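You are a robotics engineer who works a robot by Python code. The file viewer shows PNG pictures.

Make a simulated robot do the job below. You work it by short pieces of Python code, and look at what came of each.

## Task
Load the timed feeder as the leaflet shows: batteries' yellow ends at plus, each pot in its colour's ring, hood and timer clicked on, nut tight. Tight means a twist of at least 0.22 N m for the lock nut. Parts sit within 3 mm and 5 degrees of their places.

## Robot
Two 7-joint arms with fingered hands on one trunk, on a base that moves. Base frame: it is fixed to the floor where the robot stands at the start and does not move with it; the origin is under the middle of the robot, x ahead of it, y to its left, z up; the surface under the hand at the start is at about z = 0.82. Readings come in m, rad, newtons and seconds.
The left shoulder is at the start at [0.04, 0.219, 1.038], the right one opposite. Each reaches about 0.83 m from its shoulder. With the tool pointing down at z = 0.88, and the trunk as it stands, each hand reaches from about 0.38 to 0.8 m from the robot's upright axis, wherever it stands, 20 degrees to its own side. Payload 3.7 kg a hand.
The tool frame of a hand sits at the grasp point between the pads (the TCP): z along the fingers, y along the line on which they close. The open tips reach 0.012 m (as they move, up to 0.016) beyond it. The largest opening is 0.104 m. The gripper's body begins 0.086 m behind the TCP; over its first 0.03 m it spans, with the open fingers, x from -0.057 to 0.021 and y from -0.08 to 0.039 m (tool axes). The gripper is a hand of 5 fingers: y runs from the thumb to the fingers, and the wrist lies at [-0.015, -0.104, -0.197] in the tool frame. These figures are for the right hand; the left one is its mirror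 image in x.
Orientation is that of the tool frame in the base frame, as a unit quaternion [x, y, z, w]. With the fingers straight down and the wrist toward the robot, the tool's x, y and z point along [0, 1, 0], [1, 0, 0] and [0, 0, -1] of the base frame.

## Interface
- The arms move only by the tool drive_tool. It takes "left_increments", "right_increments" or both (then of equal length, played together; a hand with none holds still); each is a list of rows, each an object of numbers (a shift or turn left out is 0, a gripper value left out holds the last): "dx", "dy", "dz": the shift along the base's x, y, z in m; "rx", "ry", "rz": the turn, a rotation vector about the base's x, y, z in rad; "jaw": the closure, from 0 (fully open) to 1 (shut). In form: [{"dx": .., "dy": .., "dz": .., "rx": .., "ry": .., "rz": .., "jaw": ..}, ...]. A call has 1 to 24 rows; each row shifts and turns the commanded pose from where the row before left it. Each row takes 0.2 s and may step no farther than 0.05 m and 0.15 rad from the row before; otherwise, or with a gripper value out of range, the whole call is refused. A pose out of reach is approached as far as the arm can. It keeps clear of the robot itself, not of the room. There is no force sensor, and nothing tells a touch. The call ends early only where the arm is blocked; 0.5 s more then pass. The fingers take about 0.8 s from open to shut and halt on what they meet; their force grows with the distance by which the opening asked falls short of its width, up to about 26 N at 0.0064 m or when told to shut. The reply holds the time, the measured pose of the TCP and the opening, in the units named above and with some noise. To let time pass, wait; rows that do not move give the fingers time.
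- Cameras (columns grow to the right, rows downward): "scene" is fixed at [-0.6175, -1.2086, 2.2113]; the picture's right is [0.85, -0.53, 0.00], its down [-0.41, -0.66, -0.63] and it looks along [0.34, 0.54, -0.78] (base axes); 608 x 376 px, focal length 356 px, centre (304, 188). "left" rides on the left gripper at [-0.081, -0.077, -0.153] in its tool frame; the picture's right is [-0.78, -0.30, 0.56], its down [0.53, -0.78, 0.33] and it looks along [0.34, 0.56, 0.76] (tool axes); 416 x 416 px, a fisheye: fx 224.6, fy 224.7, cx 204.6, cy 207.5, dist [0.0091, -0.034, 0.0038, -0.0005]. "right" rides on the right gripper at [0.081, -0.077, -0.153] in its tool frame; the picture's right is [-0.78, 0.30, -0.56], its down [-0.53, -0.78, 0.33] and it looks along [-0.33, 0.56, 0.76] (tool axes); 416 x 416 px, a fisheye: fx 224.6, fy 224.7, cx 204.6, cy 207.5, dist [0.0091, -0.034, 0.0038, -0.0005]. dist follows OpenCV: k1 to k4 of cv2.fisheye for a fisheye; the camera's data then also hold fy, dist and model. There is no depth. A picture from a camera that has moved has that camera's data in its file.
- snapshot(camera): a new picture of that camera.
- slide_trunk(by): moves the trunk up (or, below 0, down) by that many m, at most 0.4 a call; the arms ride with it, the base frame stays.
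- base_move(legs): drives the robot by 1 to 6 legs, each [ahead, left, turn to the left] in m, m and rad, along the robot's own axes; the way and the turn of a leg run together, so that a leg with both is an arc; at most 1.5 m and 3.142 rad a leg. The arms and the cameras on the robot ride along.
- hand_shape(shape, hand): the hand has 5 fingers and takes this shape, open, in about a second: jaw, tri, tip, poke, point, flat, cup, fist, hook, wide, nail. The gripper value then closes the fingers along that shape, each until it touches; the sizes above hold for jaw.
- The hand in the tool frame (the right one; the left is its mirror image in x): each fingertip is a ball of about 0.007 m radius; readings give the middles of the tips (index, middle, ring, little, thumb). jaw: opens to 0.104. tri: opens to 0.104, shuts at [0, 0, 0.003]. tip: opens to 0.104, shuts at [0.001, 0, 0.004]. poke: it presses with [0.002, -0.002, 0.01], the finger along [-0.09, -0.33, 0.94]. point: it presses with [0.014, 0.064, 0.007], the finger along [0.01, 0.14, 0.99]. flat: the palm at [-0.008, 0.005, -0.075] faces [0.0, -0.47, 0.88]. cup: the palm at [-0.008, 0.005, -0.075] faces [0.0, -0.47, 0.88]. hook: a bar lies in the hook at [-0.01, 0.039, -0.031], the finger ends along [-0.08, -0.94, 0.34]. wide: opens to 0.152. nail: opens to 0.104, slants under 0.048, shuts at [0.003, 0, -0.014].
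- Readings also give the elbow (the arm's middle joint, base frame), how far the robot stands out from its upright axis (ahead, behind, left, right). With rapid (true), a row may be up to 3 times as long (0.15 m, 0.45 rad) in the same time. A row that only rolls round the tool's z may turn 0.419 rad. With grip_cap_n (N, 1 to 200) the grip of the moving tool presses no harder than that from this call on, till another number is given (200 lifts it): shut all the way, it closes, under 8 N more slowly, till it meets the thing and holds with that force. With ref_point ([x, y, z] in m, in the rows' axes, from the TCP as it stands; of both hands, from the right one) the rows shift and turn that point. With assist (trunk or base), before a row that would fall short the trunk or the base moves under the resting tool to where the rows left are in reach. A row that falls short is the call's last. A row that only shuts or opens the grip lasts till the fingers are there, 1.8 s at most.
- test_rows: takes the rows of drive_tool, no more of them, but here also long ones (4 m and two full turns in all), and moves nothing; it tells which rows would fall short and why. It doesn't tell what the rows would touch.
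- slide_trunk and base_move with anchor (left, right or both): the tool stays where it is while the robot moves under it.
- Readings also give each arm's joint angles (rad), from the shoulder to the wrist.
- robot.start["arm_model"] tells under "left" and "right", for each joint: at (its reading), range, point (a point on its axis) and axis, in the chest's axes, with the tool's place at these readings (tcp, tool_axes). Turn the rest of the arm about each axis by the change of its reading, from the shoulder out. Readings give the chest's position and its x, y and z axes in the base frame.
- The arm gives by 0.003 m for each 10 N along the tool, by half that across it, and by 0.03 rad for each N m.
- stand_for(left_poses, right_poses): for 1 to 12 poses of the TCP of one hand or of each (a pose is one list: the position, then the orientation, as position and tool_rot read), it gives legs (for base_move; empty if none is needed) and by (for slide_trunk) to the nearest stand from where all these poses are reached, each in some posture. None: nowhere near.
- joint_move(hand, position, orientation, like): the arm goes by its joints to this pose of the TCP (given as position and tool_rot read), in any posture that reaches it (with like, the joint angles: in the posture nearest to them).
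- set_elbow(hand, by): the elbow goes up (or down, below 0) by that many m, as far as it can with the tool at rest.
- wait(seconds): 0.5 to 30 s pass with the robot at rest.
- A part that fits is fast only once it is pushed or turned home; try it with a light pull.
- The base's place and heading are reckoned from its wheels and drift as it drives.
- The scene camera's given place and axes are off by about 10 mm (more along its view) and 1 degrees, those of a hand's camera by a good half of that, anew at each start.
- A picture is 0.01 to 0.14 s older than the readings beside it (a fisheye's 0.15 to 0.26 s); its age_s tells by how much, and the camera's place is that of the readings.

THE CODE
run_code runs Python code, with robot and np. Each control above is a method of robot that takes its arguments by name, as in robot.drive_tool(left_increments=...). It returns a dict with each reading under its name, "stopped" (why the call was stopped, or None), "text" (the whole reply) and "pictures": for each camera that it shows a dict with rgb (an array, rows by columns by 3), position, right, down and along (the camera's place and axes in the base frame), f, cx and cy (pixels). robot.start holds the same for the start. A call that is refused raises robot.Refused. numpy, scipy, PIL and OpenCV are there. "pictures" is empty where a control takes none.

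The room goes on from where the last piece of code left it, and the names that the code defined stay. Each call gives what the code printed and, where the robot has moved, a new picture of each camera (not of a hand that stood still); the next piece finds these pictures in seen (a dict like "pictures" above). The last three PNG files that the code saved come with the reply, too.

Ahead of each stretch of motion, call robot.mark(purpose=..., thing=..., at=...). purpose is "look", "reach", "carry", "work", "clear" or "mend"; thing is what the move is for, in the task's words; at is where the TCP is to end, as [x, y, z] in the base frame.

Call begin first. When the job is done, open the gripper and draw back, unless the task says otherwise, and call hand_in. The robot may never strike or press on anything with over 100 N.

Request:
begin()

```text
The code runs in /workdir/runs/start0.
t: 0.0
left_position: [0.4923, -0.0035, 1.0494]
left_tool_rot: [0.707, 0.707, -0.001, 0.0]
left_opening: 0.1038
left_shape: jaw
left_fingertips: [[-0.0055, 0.0582, 0.0027], [0.0117, 0.0587, 0.0041], [0.028, 0.0593, -0.0004], [0.0433, 0.0567, -0.0198], [0.0, -0.0594, 0.0019]]
left_joint angles: [1.709, 0.185, -1.033, 1.602, 1.04, -1.965, 1.171]
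left_elbow: [0.3524, 0.2607, 1.0917]
right_position: [0.3361, -0.3892, 1.0514]
right_tool_rot: [0.707, 0.707, -0.001, -0.001]
right_opening: 0.1037
right_shape: jaw
right_fingertips: [[0.0058, 0.0584, 0.0032], [-0.0108, 0.0595, 0.0045], [-0.0283, 0.0589, 0.0], [-0.0428, 0.0566, -0.0192], [0.0003, -0.0589, 0.0021]]
right_joint angles: [0.419, 1.597, 0.407, 2.105, 1.684, -1.714, 0.55]
right_elbow: [0.0491, -0.533, 1.0588]
trunk travel left (down, up): [-0.275, 0.196]
robot x, y, heading: [0.0025, 0.0012, 0.002]
stands out: [0.568, 0.409, 0.328, 0.604]
chest position: [0.0012, -0.0017, 1.0373]
chest axes: [[1.0, 0.0, -0.0009], [0.0, 1.0, 0.0019], [0.0009, -0.0019, 1.0]]
at 0 s; pictures: scene, right, left
```

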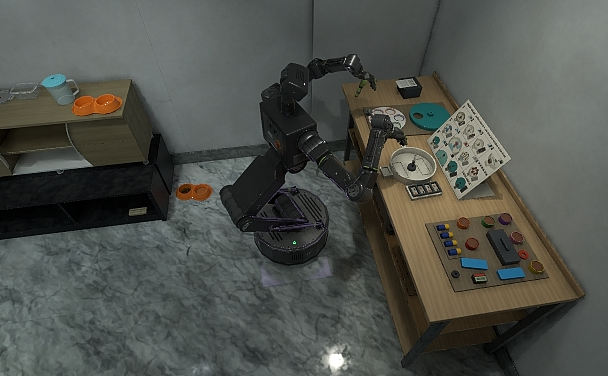

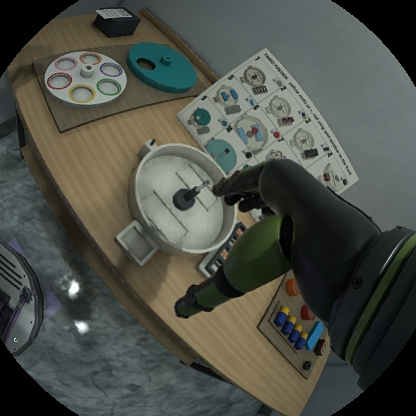

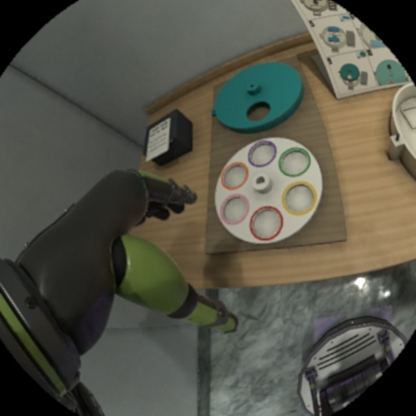

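```python
from PIL import Image
import cv2, os
print(os.getcwd())
print(robot.start.keys())
P=robot.start['pictures']
for k,v in P.items():
    print(k,{a:(b if a!='rgb' else b.shape) for a,b in v.items()})
def save(img,name,box=None,s=3):
    im=Image.fromarray(img)
    if box: im=im.crop(box)
    im=im.resize((int(im.width*s),int(im.height*s)),Image.LANCZOS)
    im.save(name)
save(P['scene']['rgb'],'a.png',(330,50,600,330),4)
save(P['right']['rgb'],'b.png',None,3)
save(P['left']['rgb'],'c.png',None,3)
print(robot.start['arm_model'])
```

```text
/workdir/runs/start0
dict_keys(['stopped', 'text', 't', 'left_position', 'left_tool_rot', 'left_opening', 'left_shape', 'left_fingertips', 'left_joint angles', 'left_elbow', 'right_position', 'right_tool_rot', 'right_opening', 'right_shape', 'right_fingertips', 'right_joint angles', 'right_elbow', 'trunk travel left (down, up)', 'robot x, y, heading', 'stands out', 'chest position', 'chest axes', 'pictures', 'arm_model'])
scene {'position': array([-0.6175, -1.2086,  2.2113]), 'right': array([ 0.8474, -0.5309,  0.    ]), 'down': array([-0.4116, -0.6569, -0.6317]), 'along': array([ 0.3354,  0.5353, -0.7752]), 'f': 356.5, 'cx': 304.0, 'cy': 188.0, 'age_s': 0.102, 'rgb': (376, 608, 3)}
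right {'position': array([ 0.258 , -0.3077,  1.2056]), 'right': array([ 0.2961, -0.7761,  0.5569]), 'down': array([-0.7769, -0.5347, -0.3322]), 'along': array([ 0.5555, -0.3343, -0.7613]), 'f': 224.6, 'cx': 204.6, 'cy': 207.5, 'fy': 224.7, 'dist': array([ 0.0091, -0.034 ,  0.0038, -0.0005]), 'model': 'fisheye', 'age_s': 0.195, 'rgb': (416, 416, 3)}
left {'position': array([ 0.4147, -0.0836,  1.2015]), 'right': array([-0.2968, -0.7757, -0.5569]), 'down': array([-0.7773,  0.5351, -0.331 ]), 'along': array([ 0.5547,  0.3347, -0.7617]), 'f': 224.6, 'cx': 204.6, 'cy': 207.5, 'fy': 224.7, 'dist': array([ 0.0091, -0.034 ,  0.0038, -0.0005]), 'model': 'fisheye', 'age_s': 0.182, 'rgb': (416, 416, 3)}
{'left': {'at': [1.7078, 0.18535, -1.03358, 1.60291, 1.04091, -1.96559, 1.17146], 'range': [[-1.15192, 2.96706], [-0.40143, 2.56563], [-2.56563, 2.56563], [0.03491, 2.51327], [-2.86234, 2.86234], [-2.00713, 2.00713], [-3.00197, 3.00197]], 'point': [[0.0391, 0.1526, 0.0003], [0.0391, 0.2211, 0.0002], [0.1317, 0.2387, 0.013], [0.3496, 0.2628, 0.0536], [0.3743, 0.1864, 0.1058], [0.3853, 0.0174, 0.2105], [0.4184, 0.0173, 0.1666]], 'axis': [[0.0, -1.0, 0.0019], [-0.1375, 0.0019, 0.9905], [-0.9735, -0.1845, -0.1348], [0.2115, -0.5047, -0.837], [-0.0552, 0.8488, -0.5258], [-0.7351, -0.3909, -0.5539], [-0.6025, 0.0021, 0.7981]], 'slides': [False, False, False, False, False, False, False], 'tcp': [0.4899, 0.0019, 0.0134], 'tool_axes': [[-0.0005, 1.0, -0.003], [1.0, 0.0005, 0.0009], [0.0009, -0.003, -1.0]]}, 'right': {'at': [0.41853, 1.59645, 0.40736, 2.10487, 1.68389, -1.71339, 0.54978], 'range': [[-1.15192, 2.96706], [-0.40143, 2.56563], [-2.56563, 2.56563], [0.03491, 2.51327], [-2.86234, 2.86234], [-2.00713, 2.00713], [-3.00197, 3.00197]], 'point': [[0.0391, -0.1486, 0.0009], [0.0391, -0.2171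, 0.001], [0.0381, -0.3123, 0.0035], [0.0493, -0.534, 0.0238], [0.1112, -0.5025, 0.0898], [0.2283, -0.3992, 0.2134], [0.2614, -0.3993, 0.1695]], 'axis': [[0.0, -1.0, 0.0019], [-0.9133, -0.0008, -0.4073], [-0.0104, -0.9996, 0.0253], [-0.7357, 0.0248, 0.6768], [0.5882, 0.5188, 0.6204], [0.4166, -0.8519, 0.3174], [0.6025, -0.0027, -0.7981]], 'slides': [False, False, False, False, False, False, False], 'tcp': [0.3329, -0.3848, 0.0162], 'tool_axes': [[0.0004, 1.0, -0.003], [1.0, -0.0004, 0.0008], [0.0008, -0.003, -1.0]]}}
at 0 s; pictures: a.png, b.png, c.png
```

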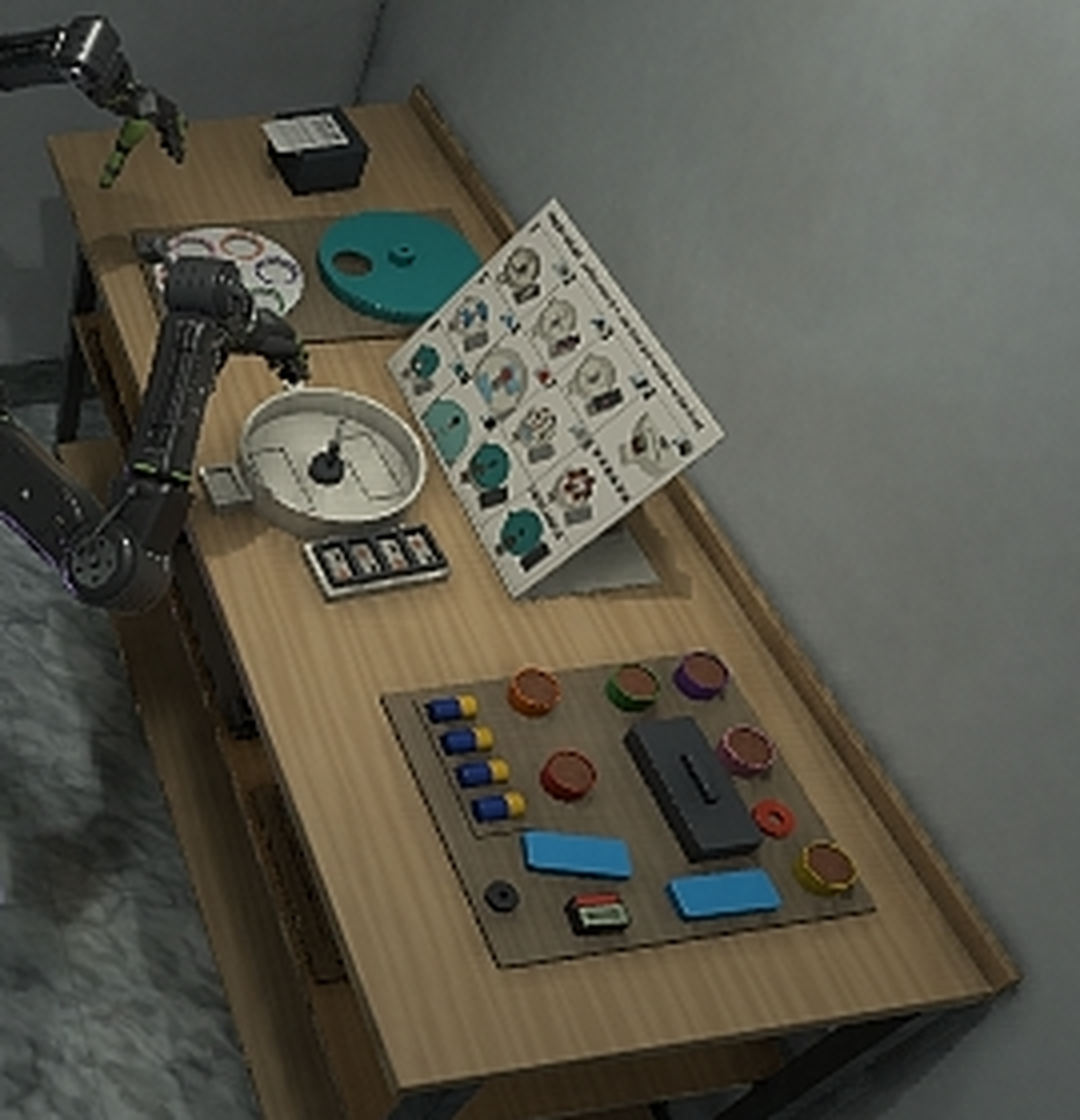

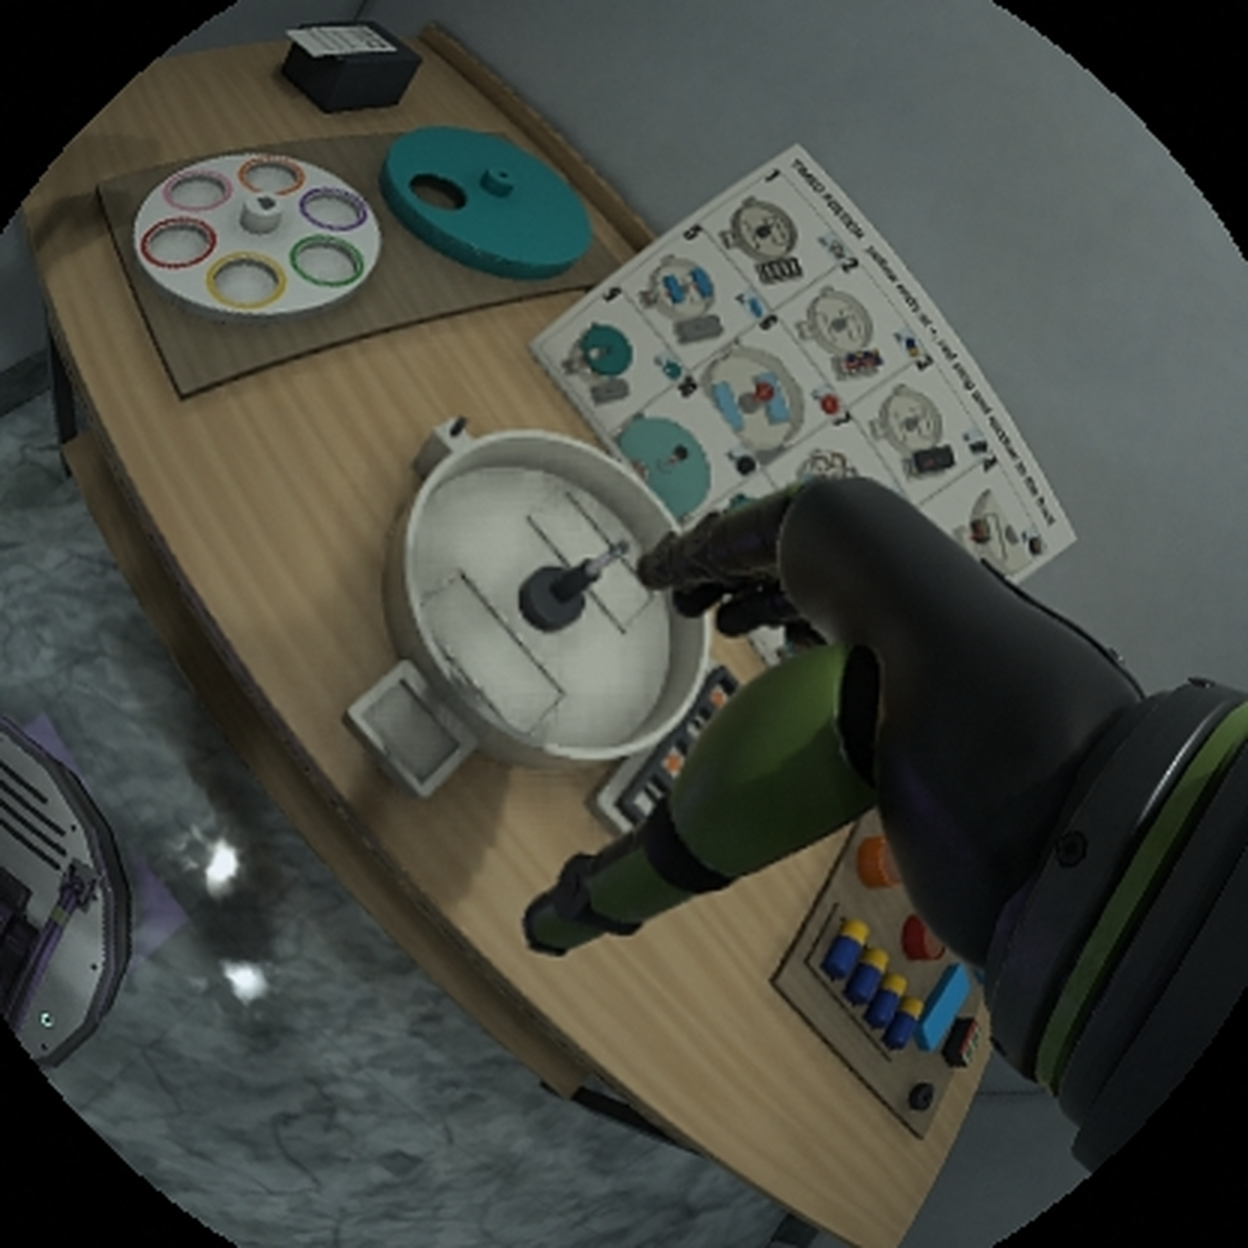

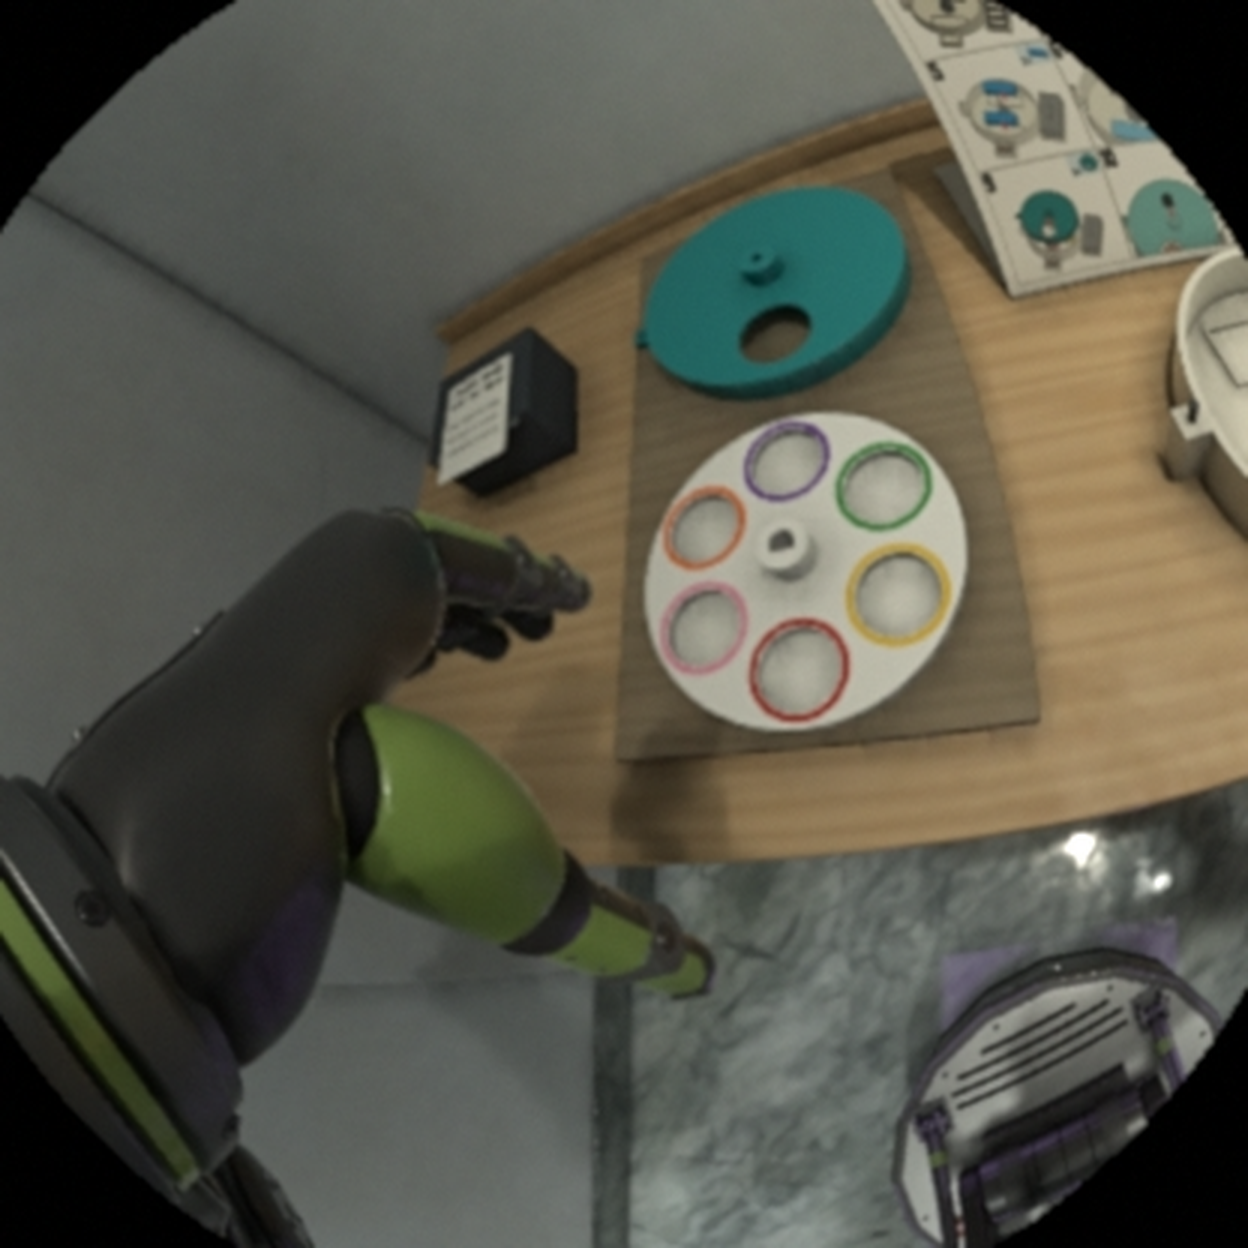

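```python
from scipy.spatial.transform import Rotation as Rot
from scipy.optimize import least_squares
def camR(p): return np.stack([p['right'],p['down'],p['along']],1)
def proj(p,X):
    X=np.asarray(X,float); sh=X.shape[:-1]
    c=(X.reshape(-1,3)-p['position'])@camR(p)
    if p.get('model')=='fisheye':
        r=np.hypot(c[:,0],c[:,1]); th=np.arctan2(r,c[:,2]); k=p['dist']
        td=th*(1+k[0]*th**2+k[1]*th**4+k[2]*th**6+k[3]*th**8)
        s=td/np.maximum(r,1e-12)
        u=p['cx']+p['f']*c[:,0]*s; v=p['cy']+p['fy']*c[:,1]*s
        bad=th>1.35; u[bad]=-1000; v[bad]=-1000
    else:
        u=p['cx']+p['f']*c[:,0]/c[:,2]; v=p['cy']+p['f']*c[:,1]/c[:,2]
    return np.stack([u,v],-1).reshape(sh+(2,))
def ray(p,uv):
    uv=np.asarray(uv,float); sh=uv.shape[:-1]; uv=uv.reshape(-1,2)
    if p.get('model')=='fisheye':
        x=(uv[:,0]-p['cx'])/p['f']; y=(uv[:,1]-p['cy'])/p['fy']; td=np.hypot(x,y); th=td.copy(); k=p['dist']
        for i in range(20):
            f=th*(1+k[0]*th**2+k[1]*th**4+k[2]*th**6+k[3]*th**8)-td
            th=th-f/(1+3*k[0]*th**2+5*k[1]*th**4+7*k[2]*th**6+9*k[3]*th**8)
        s=np.sin(th)/np.maximum(td,1e-12)
        d=np.stack([x*s,y*s,np.cos(th)],1)
    else:
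        d=np.stack([(uv[:,0]-p['cx'])/p['f'],(uv[:,1]-p['cy'])/p['f'],np.ones(len(uv))],1); d/=np.linalg.norm(d,axis=1,keepdims=True)
    return (d@camR(p).T).reshape(sh+(3,))
def hit(p,uv,z):
    d=ray(p,uv); t=(z-p['position'][2])/d[...,2]
    return p['position']+d*t[...,None]
def tri(*obs):
    A=np.zeros((3,3)); b=np.zeros(3)
    for p,uv in obs:
        d=ray(p,uv); M=np.eye(3)-np.outer(d,d); A+=M; b+=M@p['position']
    X=np.linalg.solve(A,b)
    return X,[np.round(proj(p,X)-uv,1) for p,uv in obs]
def plane_view(p,o,ex,ey,w,h,res):
    # image: columns along ex, rows along ey, origin o
    U,V=np.meshgrid(np.arange(int(w/res))*res,np.arange(int(h/res))*res)
    X=np.asarray(o)+U[...,None]*np.asarray(ex)+V[...,None]*np.asarray(ey)
    uv=proj(p,X).astype(np.float32)
    return cv2.remap(p['rgb'],uv[...,0],uv[...,1],cv2.INTER_CUBIC)
def top(p,x0,x1,y0,y1,z,res=0.001,grid=0.05,name=None,gain=1.0):
    # up = +x, left=+y
    im=plane_view(p,[x1,y1,z],[0,-1,0],[-1,0,0],y1-y0,x1-x0,res)
    im=np.clip(im.astype(float)*gain,0,255).astype(np.uint8).copy()
    if grid:
        for x in np.arange(np.ceil(x0/grid)*grid,x1,grid):
            r=int(round((x1-x)/res)); 
            cv2.putText(im,'%.2f'%x,(2,r-2),cv2.FONT_HERSHEY_SIMPLEX,0.4,(255,255,0),1)
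            for y in np.arange(np.ceil(y0/grid)*grid,y1,grid):
                c=int(round((y1-y)/res)); cv2.drawMarker(im,(c,r),(0,255,255),cv2.MARKER_CROSS,7,1)
        for y in np.arange(np.ceil(y0/grid)*grid,y1,grid):
            c=int(round((y1-y)/res)); cv2.putText(im,'%.2f'%y,(c-15,12),cv2.FONT_HERSHEY_SIMPLEX,0.4,(255,255,0),1)
    if name: Image.fromarray(im).save(name)
    return im
def avg(cam,n=6):
    ps=[robot.snapshot(camera=cam) for i in range(n)]
    ps=[q['pictures'][cam] for q in ps]
    p=dict(ps[-1]); p['rgb']=np.mean([q['rgb'].astype(float) for q in ps],0).round().astype(np.uint8)
    for k in ['position','right','down','along']: p[k]=np.mean([q[k] for q in ps],0)
    return p
S0=avg('scene',10); R0=avg('right'); L0=avg('left')
top(S0,0.2,0.95,-1.25,0.35,0.82,0.0012,name='a.png',gain=1.3)
top(R0,0.2,0.95,-1.25,0.35,0.82,0.0012,name='b.png',gain=1.3)
top(L0,0.2,0.95,-1.25,0.35,0.82,0.0012,name='c.png',gain=1.3)
```

```text
at 0 s; pictures: a.png, b.png, c.png
```

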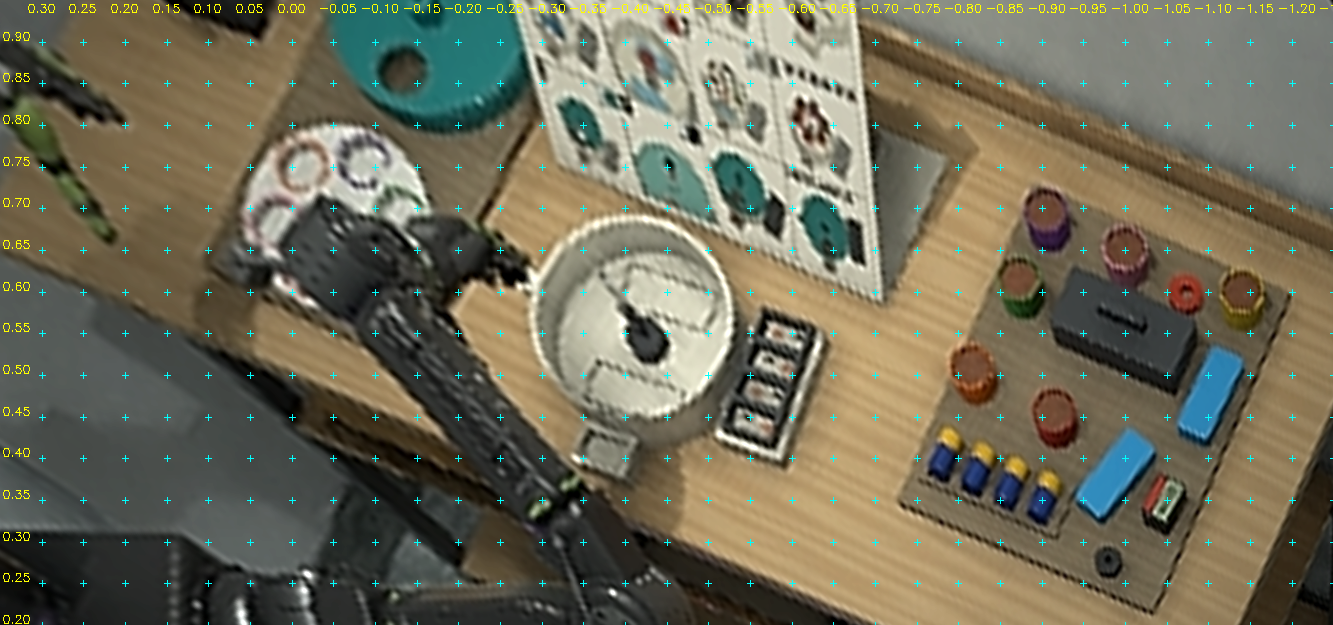

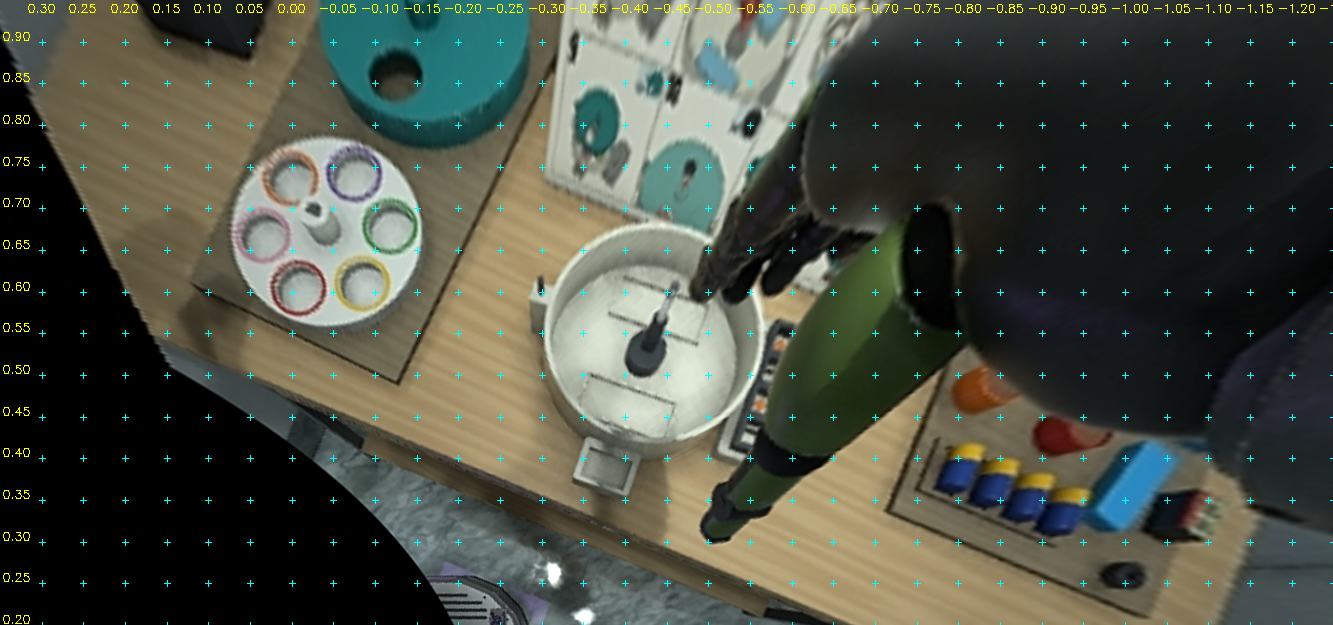

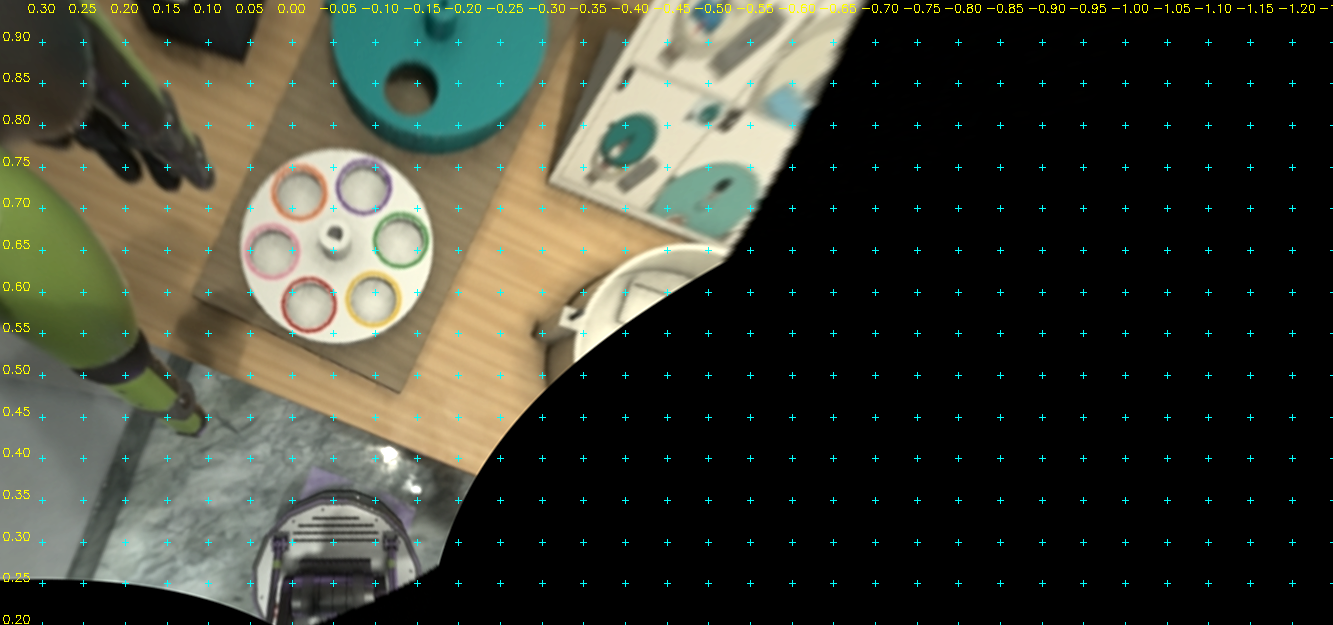

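```python
# leaflet corners
sc=lambda u,v:(330+(u+.5)/4-.5,50+(v+.5)/4-.5)
c3=lambda u,v:((u+.5)/3-.5,(v+.5)/3-.5)
TL,e=tri((S0,sc(555,197)),(R0,c3(798,143)));print(TL,e)
TR,e=tri((S0,sc(725,435)),(R0,c3(1078,540)));print(TR,e)
BL,e=tri((S0,sc(385,364)),(R0,c3(529,345)),(L0,c3(1012,297)));print(BL,e)
BL,e=tri((R0,c3(529,345)),(L0,c3(1012,297)));print(BL,e)
ex=(TR-TL);W=np.linalg.norm(ex);ex/=W; ey=BL-TL;H=np.linalg.norm(ey);ey/=H;print(W,H,ex,ey,ex@ey)
for p,n in((S0,'a.png'),(R0,'b.png'),(L0,'c.png')):
    im=plane_view(p,TL-0.01*ex-0.01*ey,ex,ey,W+.02,H+.02,0.00035)
    Image.fromarray(np.clip(im*1.3,0,255).astype(np.uint8)).save(n)
```

```text
[ 0.91393271 -0.3670676   1.07303835] [array([-0.1, -0.5]), array([0.1, 0.8])]
[ 0.72950371 -0.76812233  1.07908274] [array([-0.2,  0.3]), array([ 0.3, -0.5])]
[ 0.7496446  -0.31196767  0.81016631] [array([-1.7,  0.4]), array([2.4, 1.7]), array([-3. , -1.9])]
[ 0.72569475 -0.30338317  0.82821941] [array([-0.4,  0.1]), array([ 0.1, -0.4])]
0.44146969293697136 0.31531817149440594 [-0.41776142 -0.9084536   0.01369153] [-0.59697784  0.20196878 -0.77641874] 0.05528468409319391
at 0 s; pictures: a.png, b.png, c.png
```

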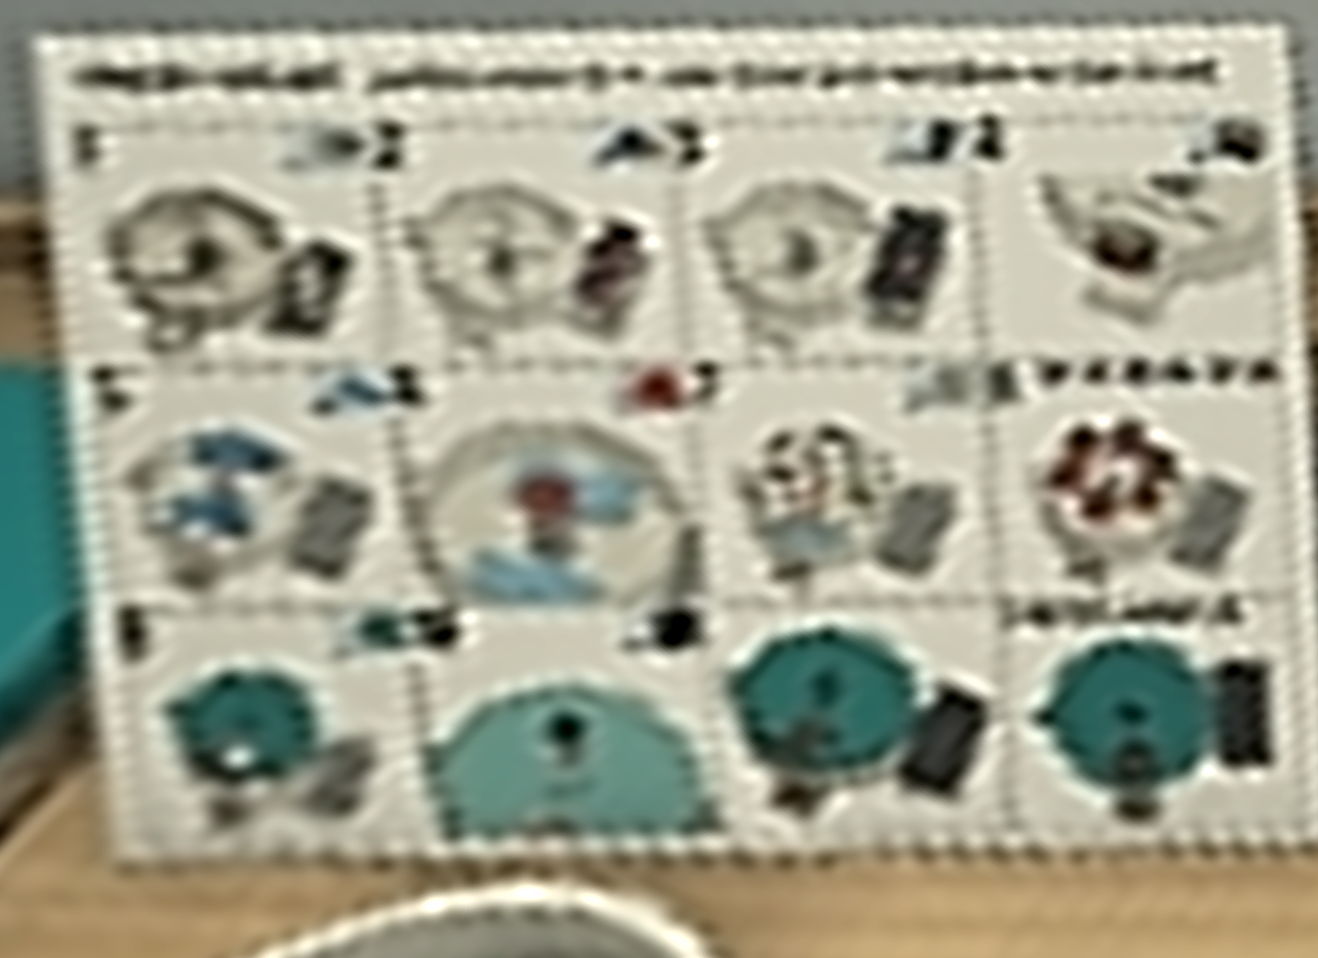

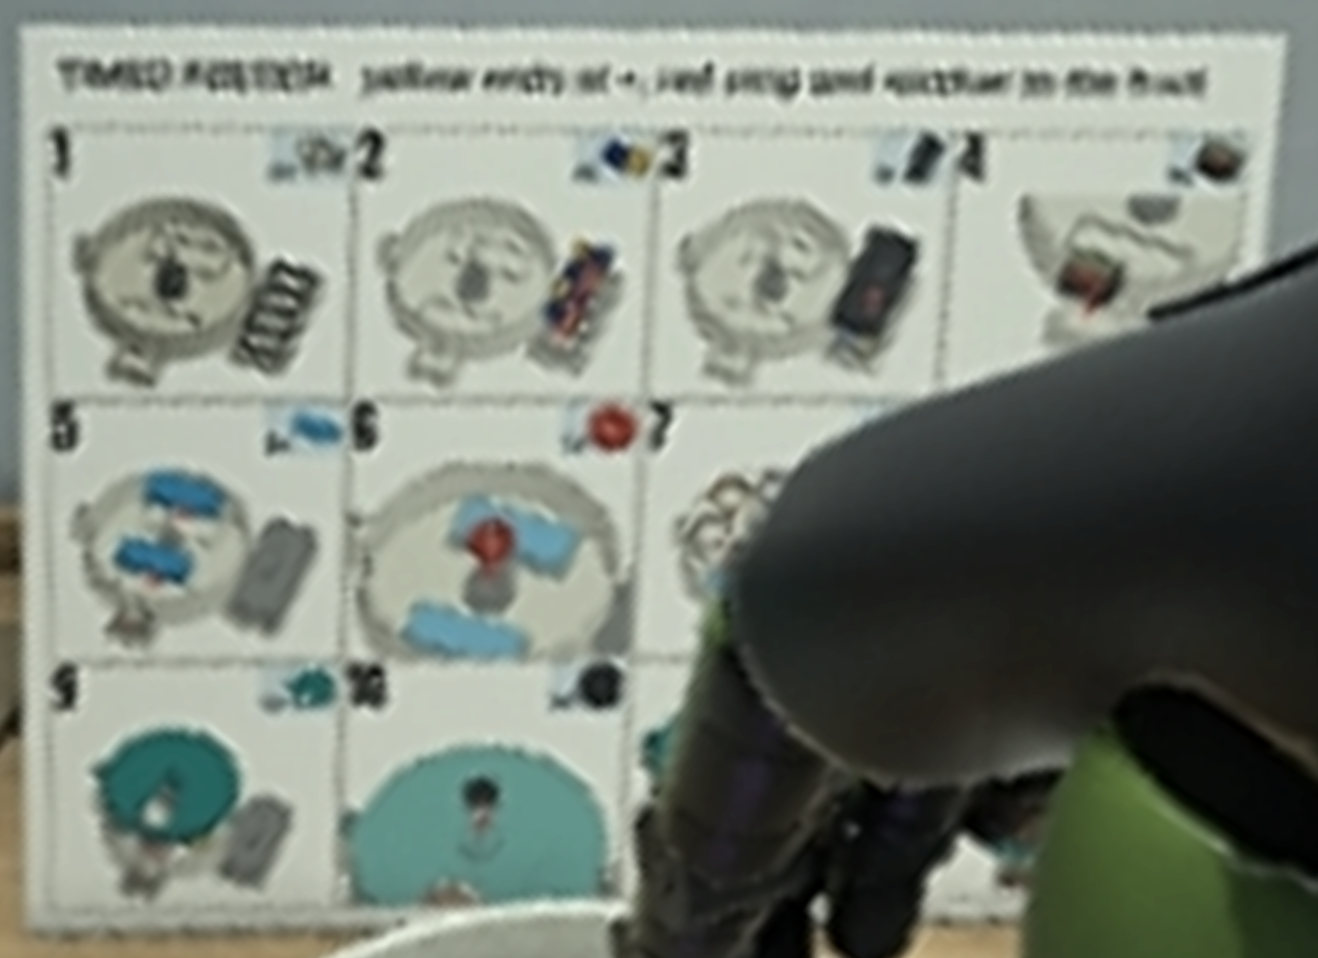

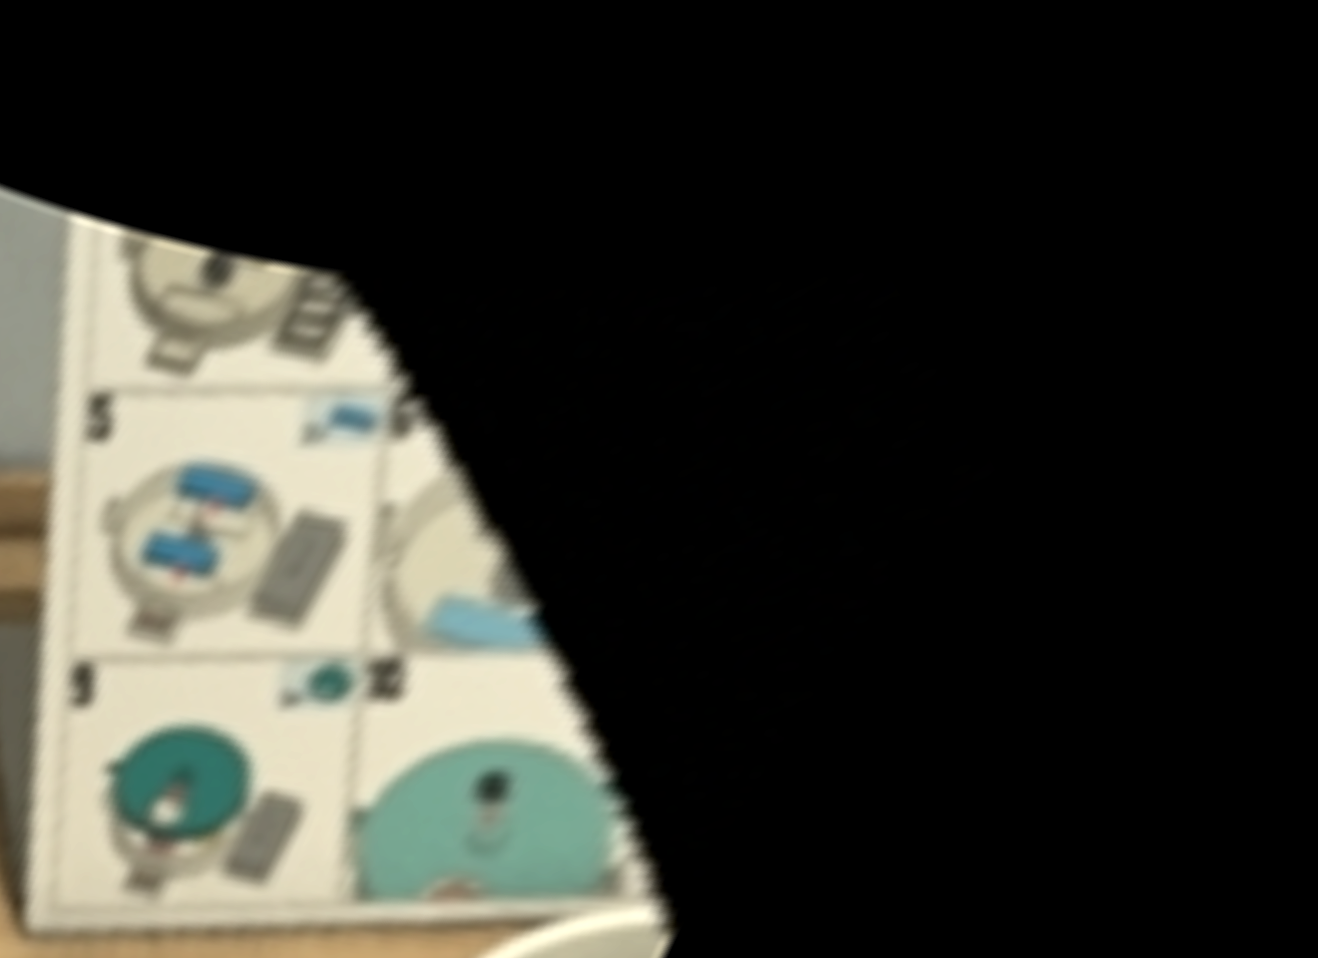

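```python
save(np.clip(S0['rgb']*1.8,0,255).astype(np.uint8),'a.png',(200,50,600,376),3.2)
top(S0,-0.5,0.8,-1.3,0.6,0.0,0.0015,0.1,name='b.png',gain=2)
top(L0,-0.5,0.8,-1.3,0.6,0.25,0.0015,0.1,name='c.png',gain=1.5)
```

```text
at 0 s; pictures: a.png, b.png, c.png
```

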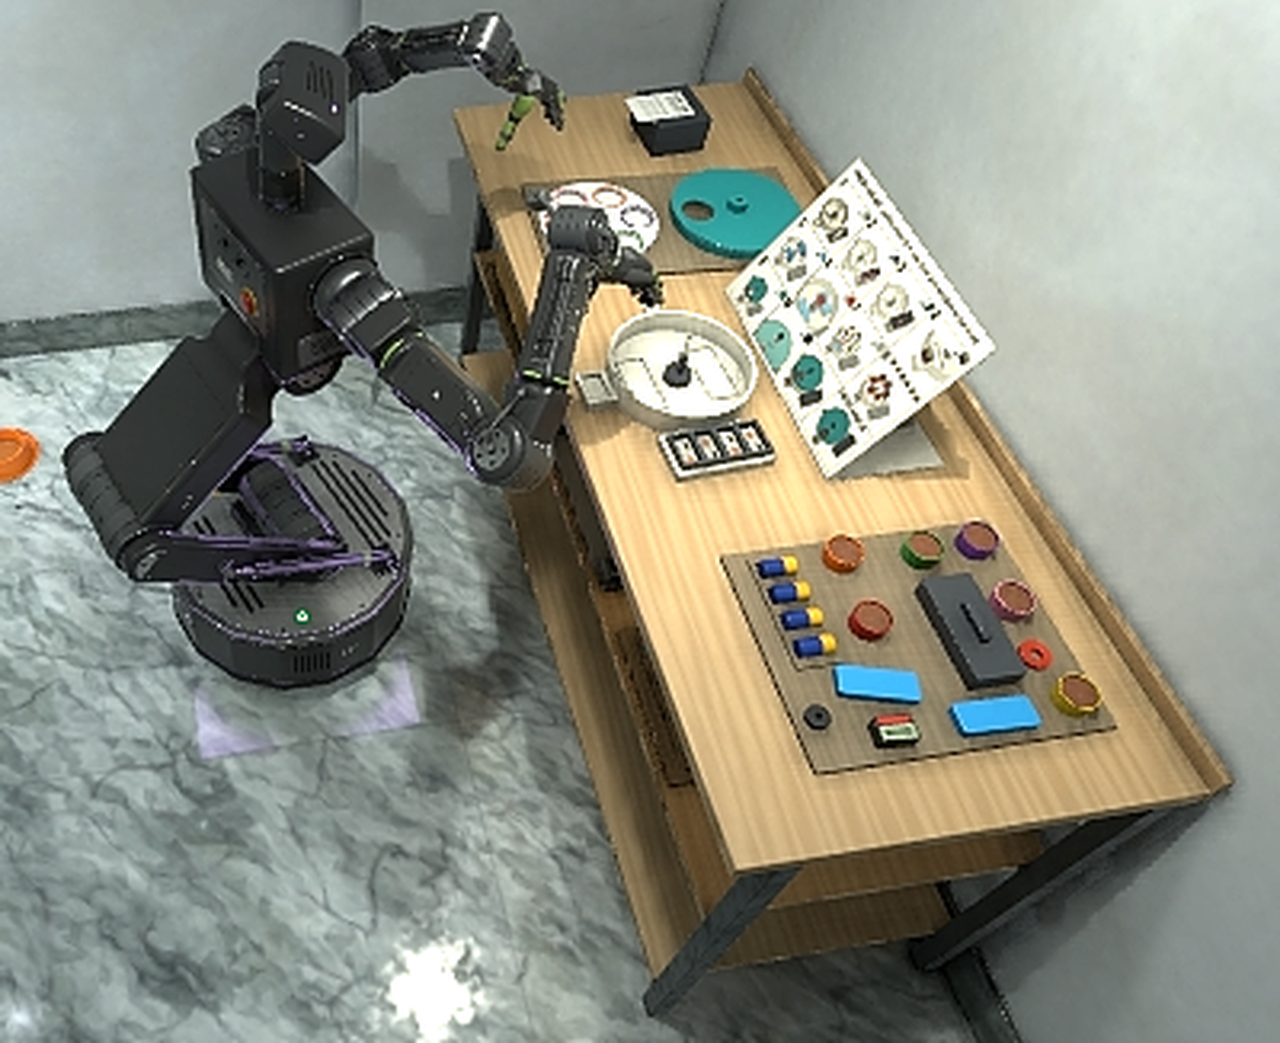

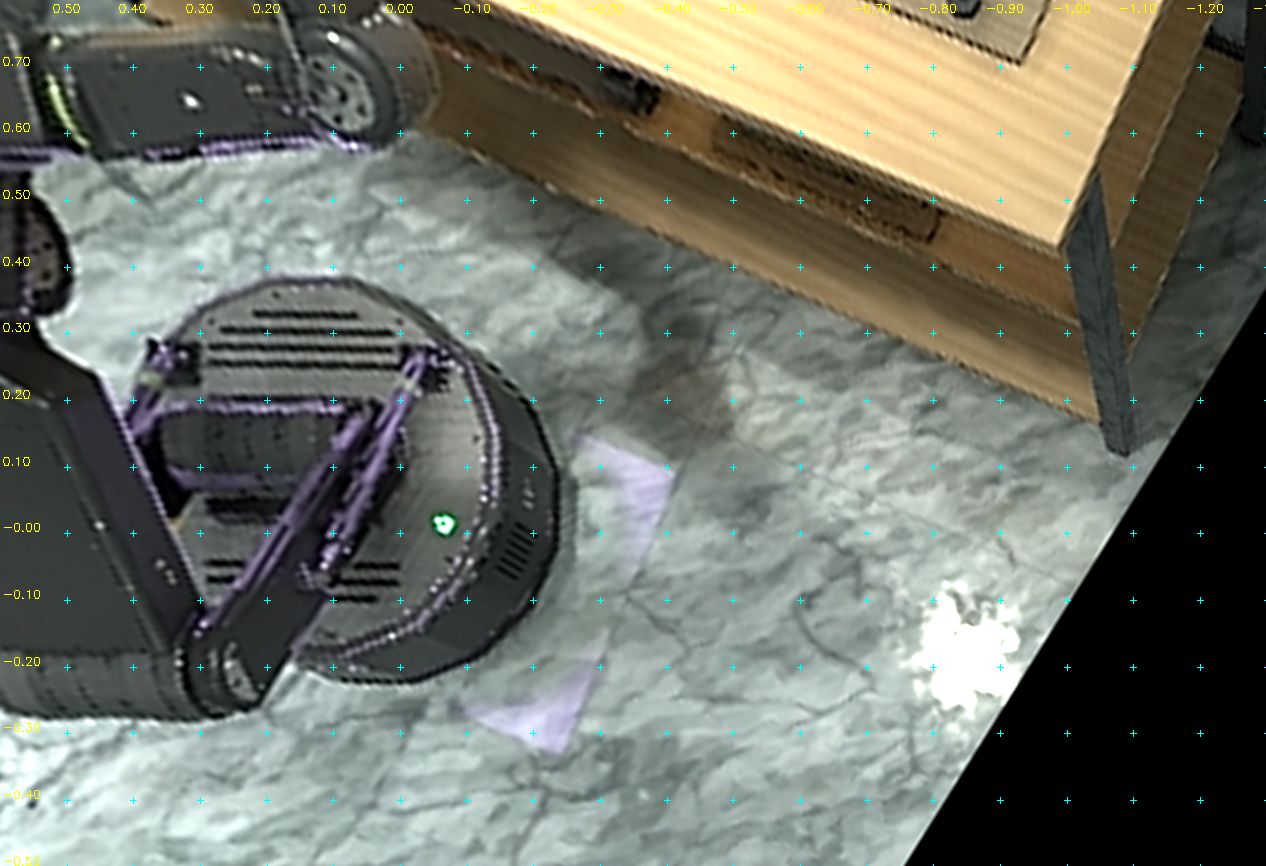

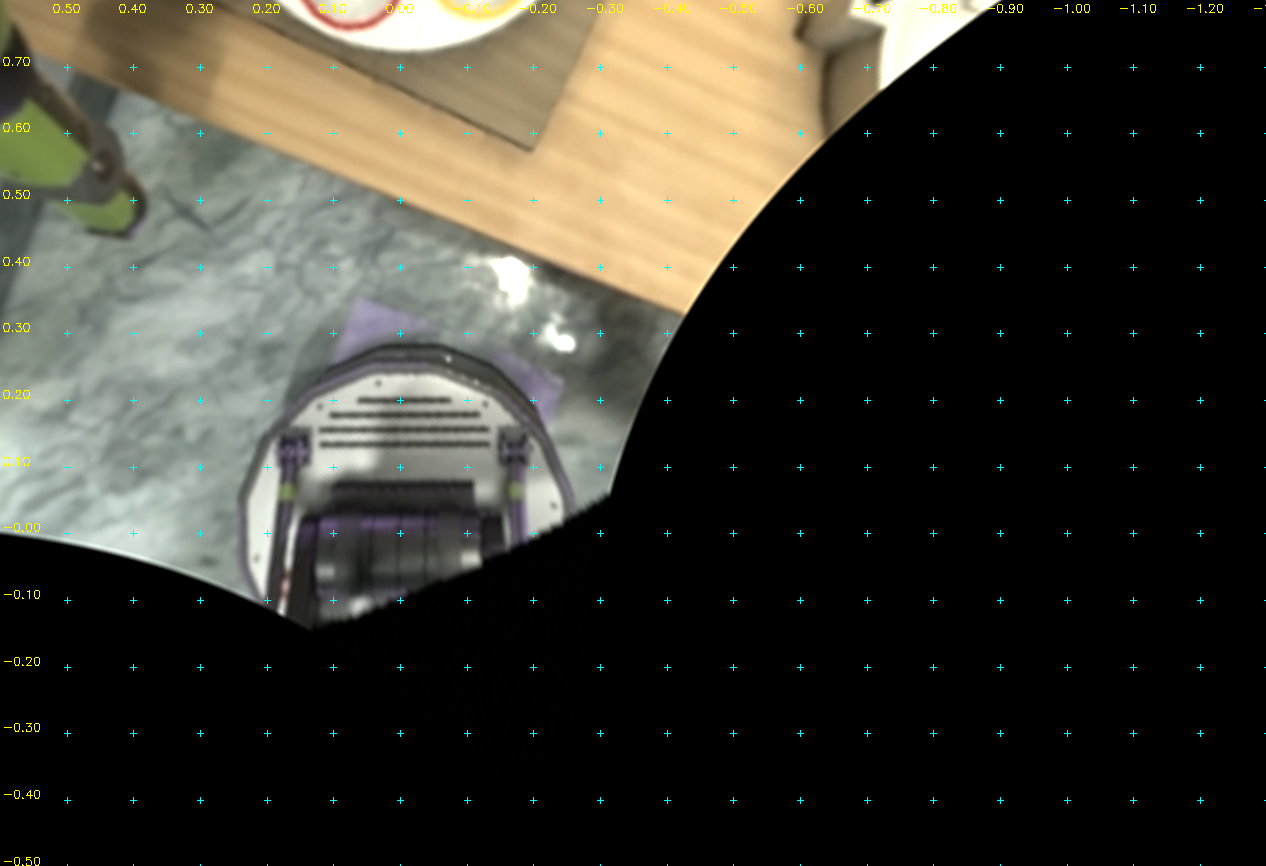

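```python
AM=robot.start['arm_model']
def fk(side,q,full=False):
    m=AM[side]; R=np.eye(3); t=np.zeros(3); pts=[]
    for i in range(7):
        a=np.array(m['axis'][i]); a=a/np.linalg.norm(a); p=np.array(m['point'][i])
        pts.append(R@p+t)
        Ri=Rot.from_rotvec(a*(q[i]-m['at'][i])).as_matrix()
        t=R@(p-Ri@p)+t; R=R@Ri
    P=R@np.array(m['tcp'])+t; RR=R@np.array(m['tool_axes']).T
    return (P,RR,pts) if full else (P,RR)
def Rdown(yaw):
    c,s=np.cos(yaw),np.sin(yaw)
    return np.array([[-s,c,0],[c,s,0],[0,0,-1.]]).T
print(Rdown(0), fk('right',AM['right']['at'])[1])
def ik(side,P,R,q0=None,n=12,rng=np.random.default_rng(0)):
    lo,hi=np.array(AM[side]['range']).T
    best=None
    for k in range(n):
        qs=np.array(AM[side]['at']) if q0 is None else np.array(q0)
        if k>0: qs=lo+(hi-lo)*rng.uniform(0.15,0.85,7)
        qs=np.clip(qs,lo+1e-3,hi-1e-3)
        def f(q):
            p,r=fk(side,q)
            marg=np.minimum(q-lo,hi-q)
            return np.r_[(p-P)*10,Rot.from_matrix(r@R.T).as_rotvec()*2,0.05*np.maximum(0,0.5-marg)]
        s=least_squares(f,qs,bounds=(lo,hi),max_nfev=60)
        e=np.linalg.norm(s.fun[:6]); marg=np.minimum(s.x-lo,hi-s.x).min()
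        if e<0.01 and (best is None or marg>best[1]): best=(s.x,marg)
        if best is not None and best[1]>0.3: break
    return best
# table edge
c32=lambda u,v:(200+(u+.5)/3.2-.5,50+(v+.5)/3.2-.5)
for uv in [(455,108),(737,871),(1232,785),(752,70)]: print('top',hit(S0,c32(*uv),0.82))
for uv in [(655,1016),(470,365),(925,970)]: print('leg',hit(S0,c32(*uv),0.0))
for uv in [(630,866),(900,845),(1240,778)]: print('edgeL',hit(L0,c3(*uv),0.82))
for uv in [(40,260),(200,640),(500,1000),(860,1235)]: print('edgeR',hit(R0,c3(*uv),0.82))
print(tri((R0,c3(183,396)),(L0,c3(1038,719))), tri((R0,c3(98,187)),(L0,c3(619,759))))
r=robot.snapshot(camera='right'); print(r.keys()); print(r['text'])
```

```text
[[-0.  1.  0.]
 [ 1.  0.  0.]
 [ 0.  0. -1.]] [[ 4.e-04  1.e+00  8.e-04]
 [ 1.e+00 -4.e-04 -3.e-03]
 [-3.e-03  8.e-04 -1.e+00]]
top [0.67060552 0.37565421 0.82      ]
top [ 0.04257599 -1.06968244  0.82      ]
top [ 0.65017157 -1.32362262  0.82      ]
top [1.29139825 0.14971174 0.82      ]
leg [ 0.12537188 -1.09577777  0.        ]
leg [0.78546685 0.35193908 0.        ]
leg [ 0.59306946 -1.29856025  0.        ]
edgeL [0.52309355 0.13597284 0.82      ]
edgeL [ 0.45887295 -0.02832406  0.82      ]
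edgeL [ 0.38181816 -0.21698264  0.82      ]
edgeR [0.51391747 0.07717418 0.82      ]
edgeR [ 0.36513894 -0.24131663  0.82      ]
edgeR [ 0.26045735 -0.49454095  0.82      ]
edgeR [ 0.09278178 -0.96039942  0.82      ]
(array([ 0.48080473, -0.13025277,  0.83229848]), [array([-2. ,  0.7]), array([ 0.3, -2.6])]) (array([0.59480232, 0.10840484, 0.8306406 ]), [array([-1.9,  0.4]), array([ 0.7, -2.7])])
dict_keys(['stopped', 'text', 'taken', 'pictures'])
taken
at 0 s; pictures: none, as the robot has not moved
```

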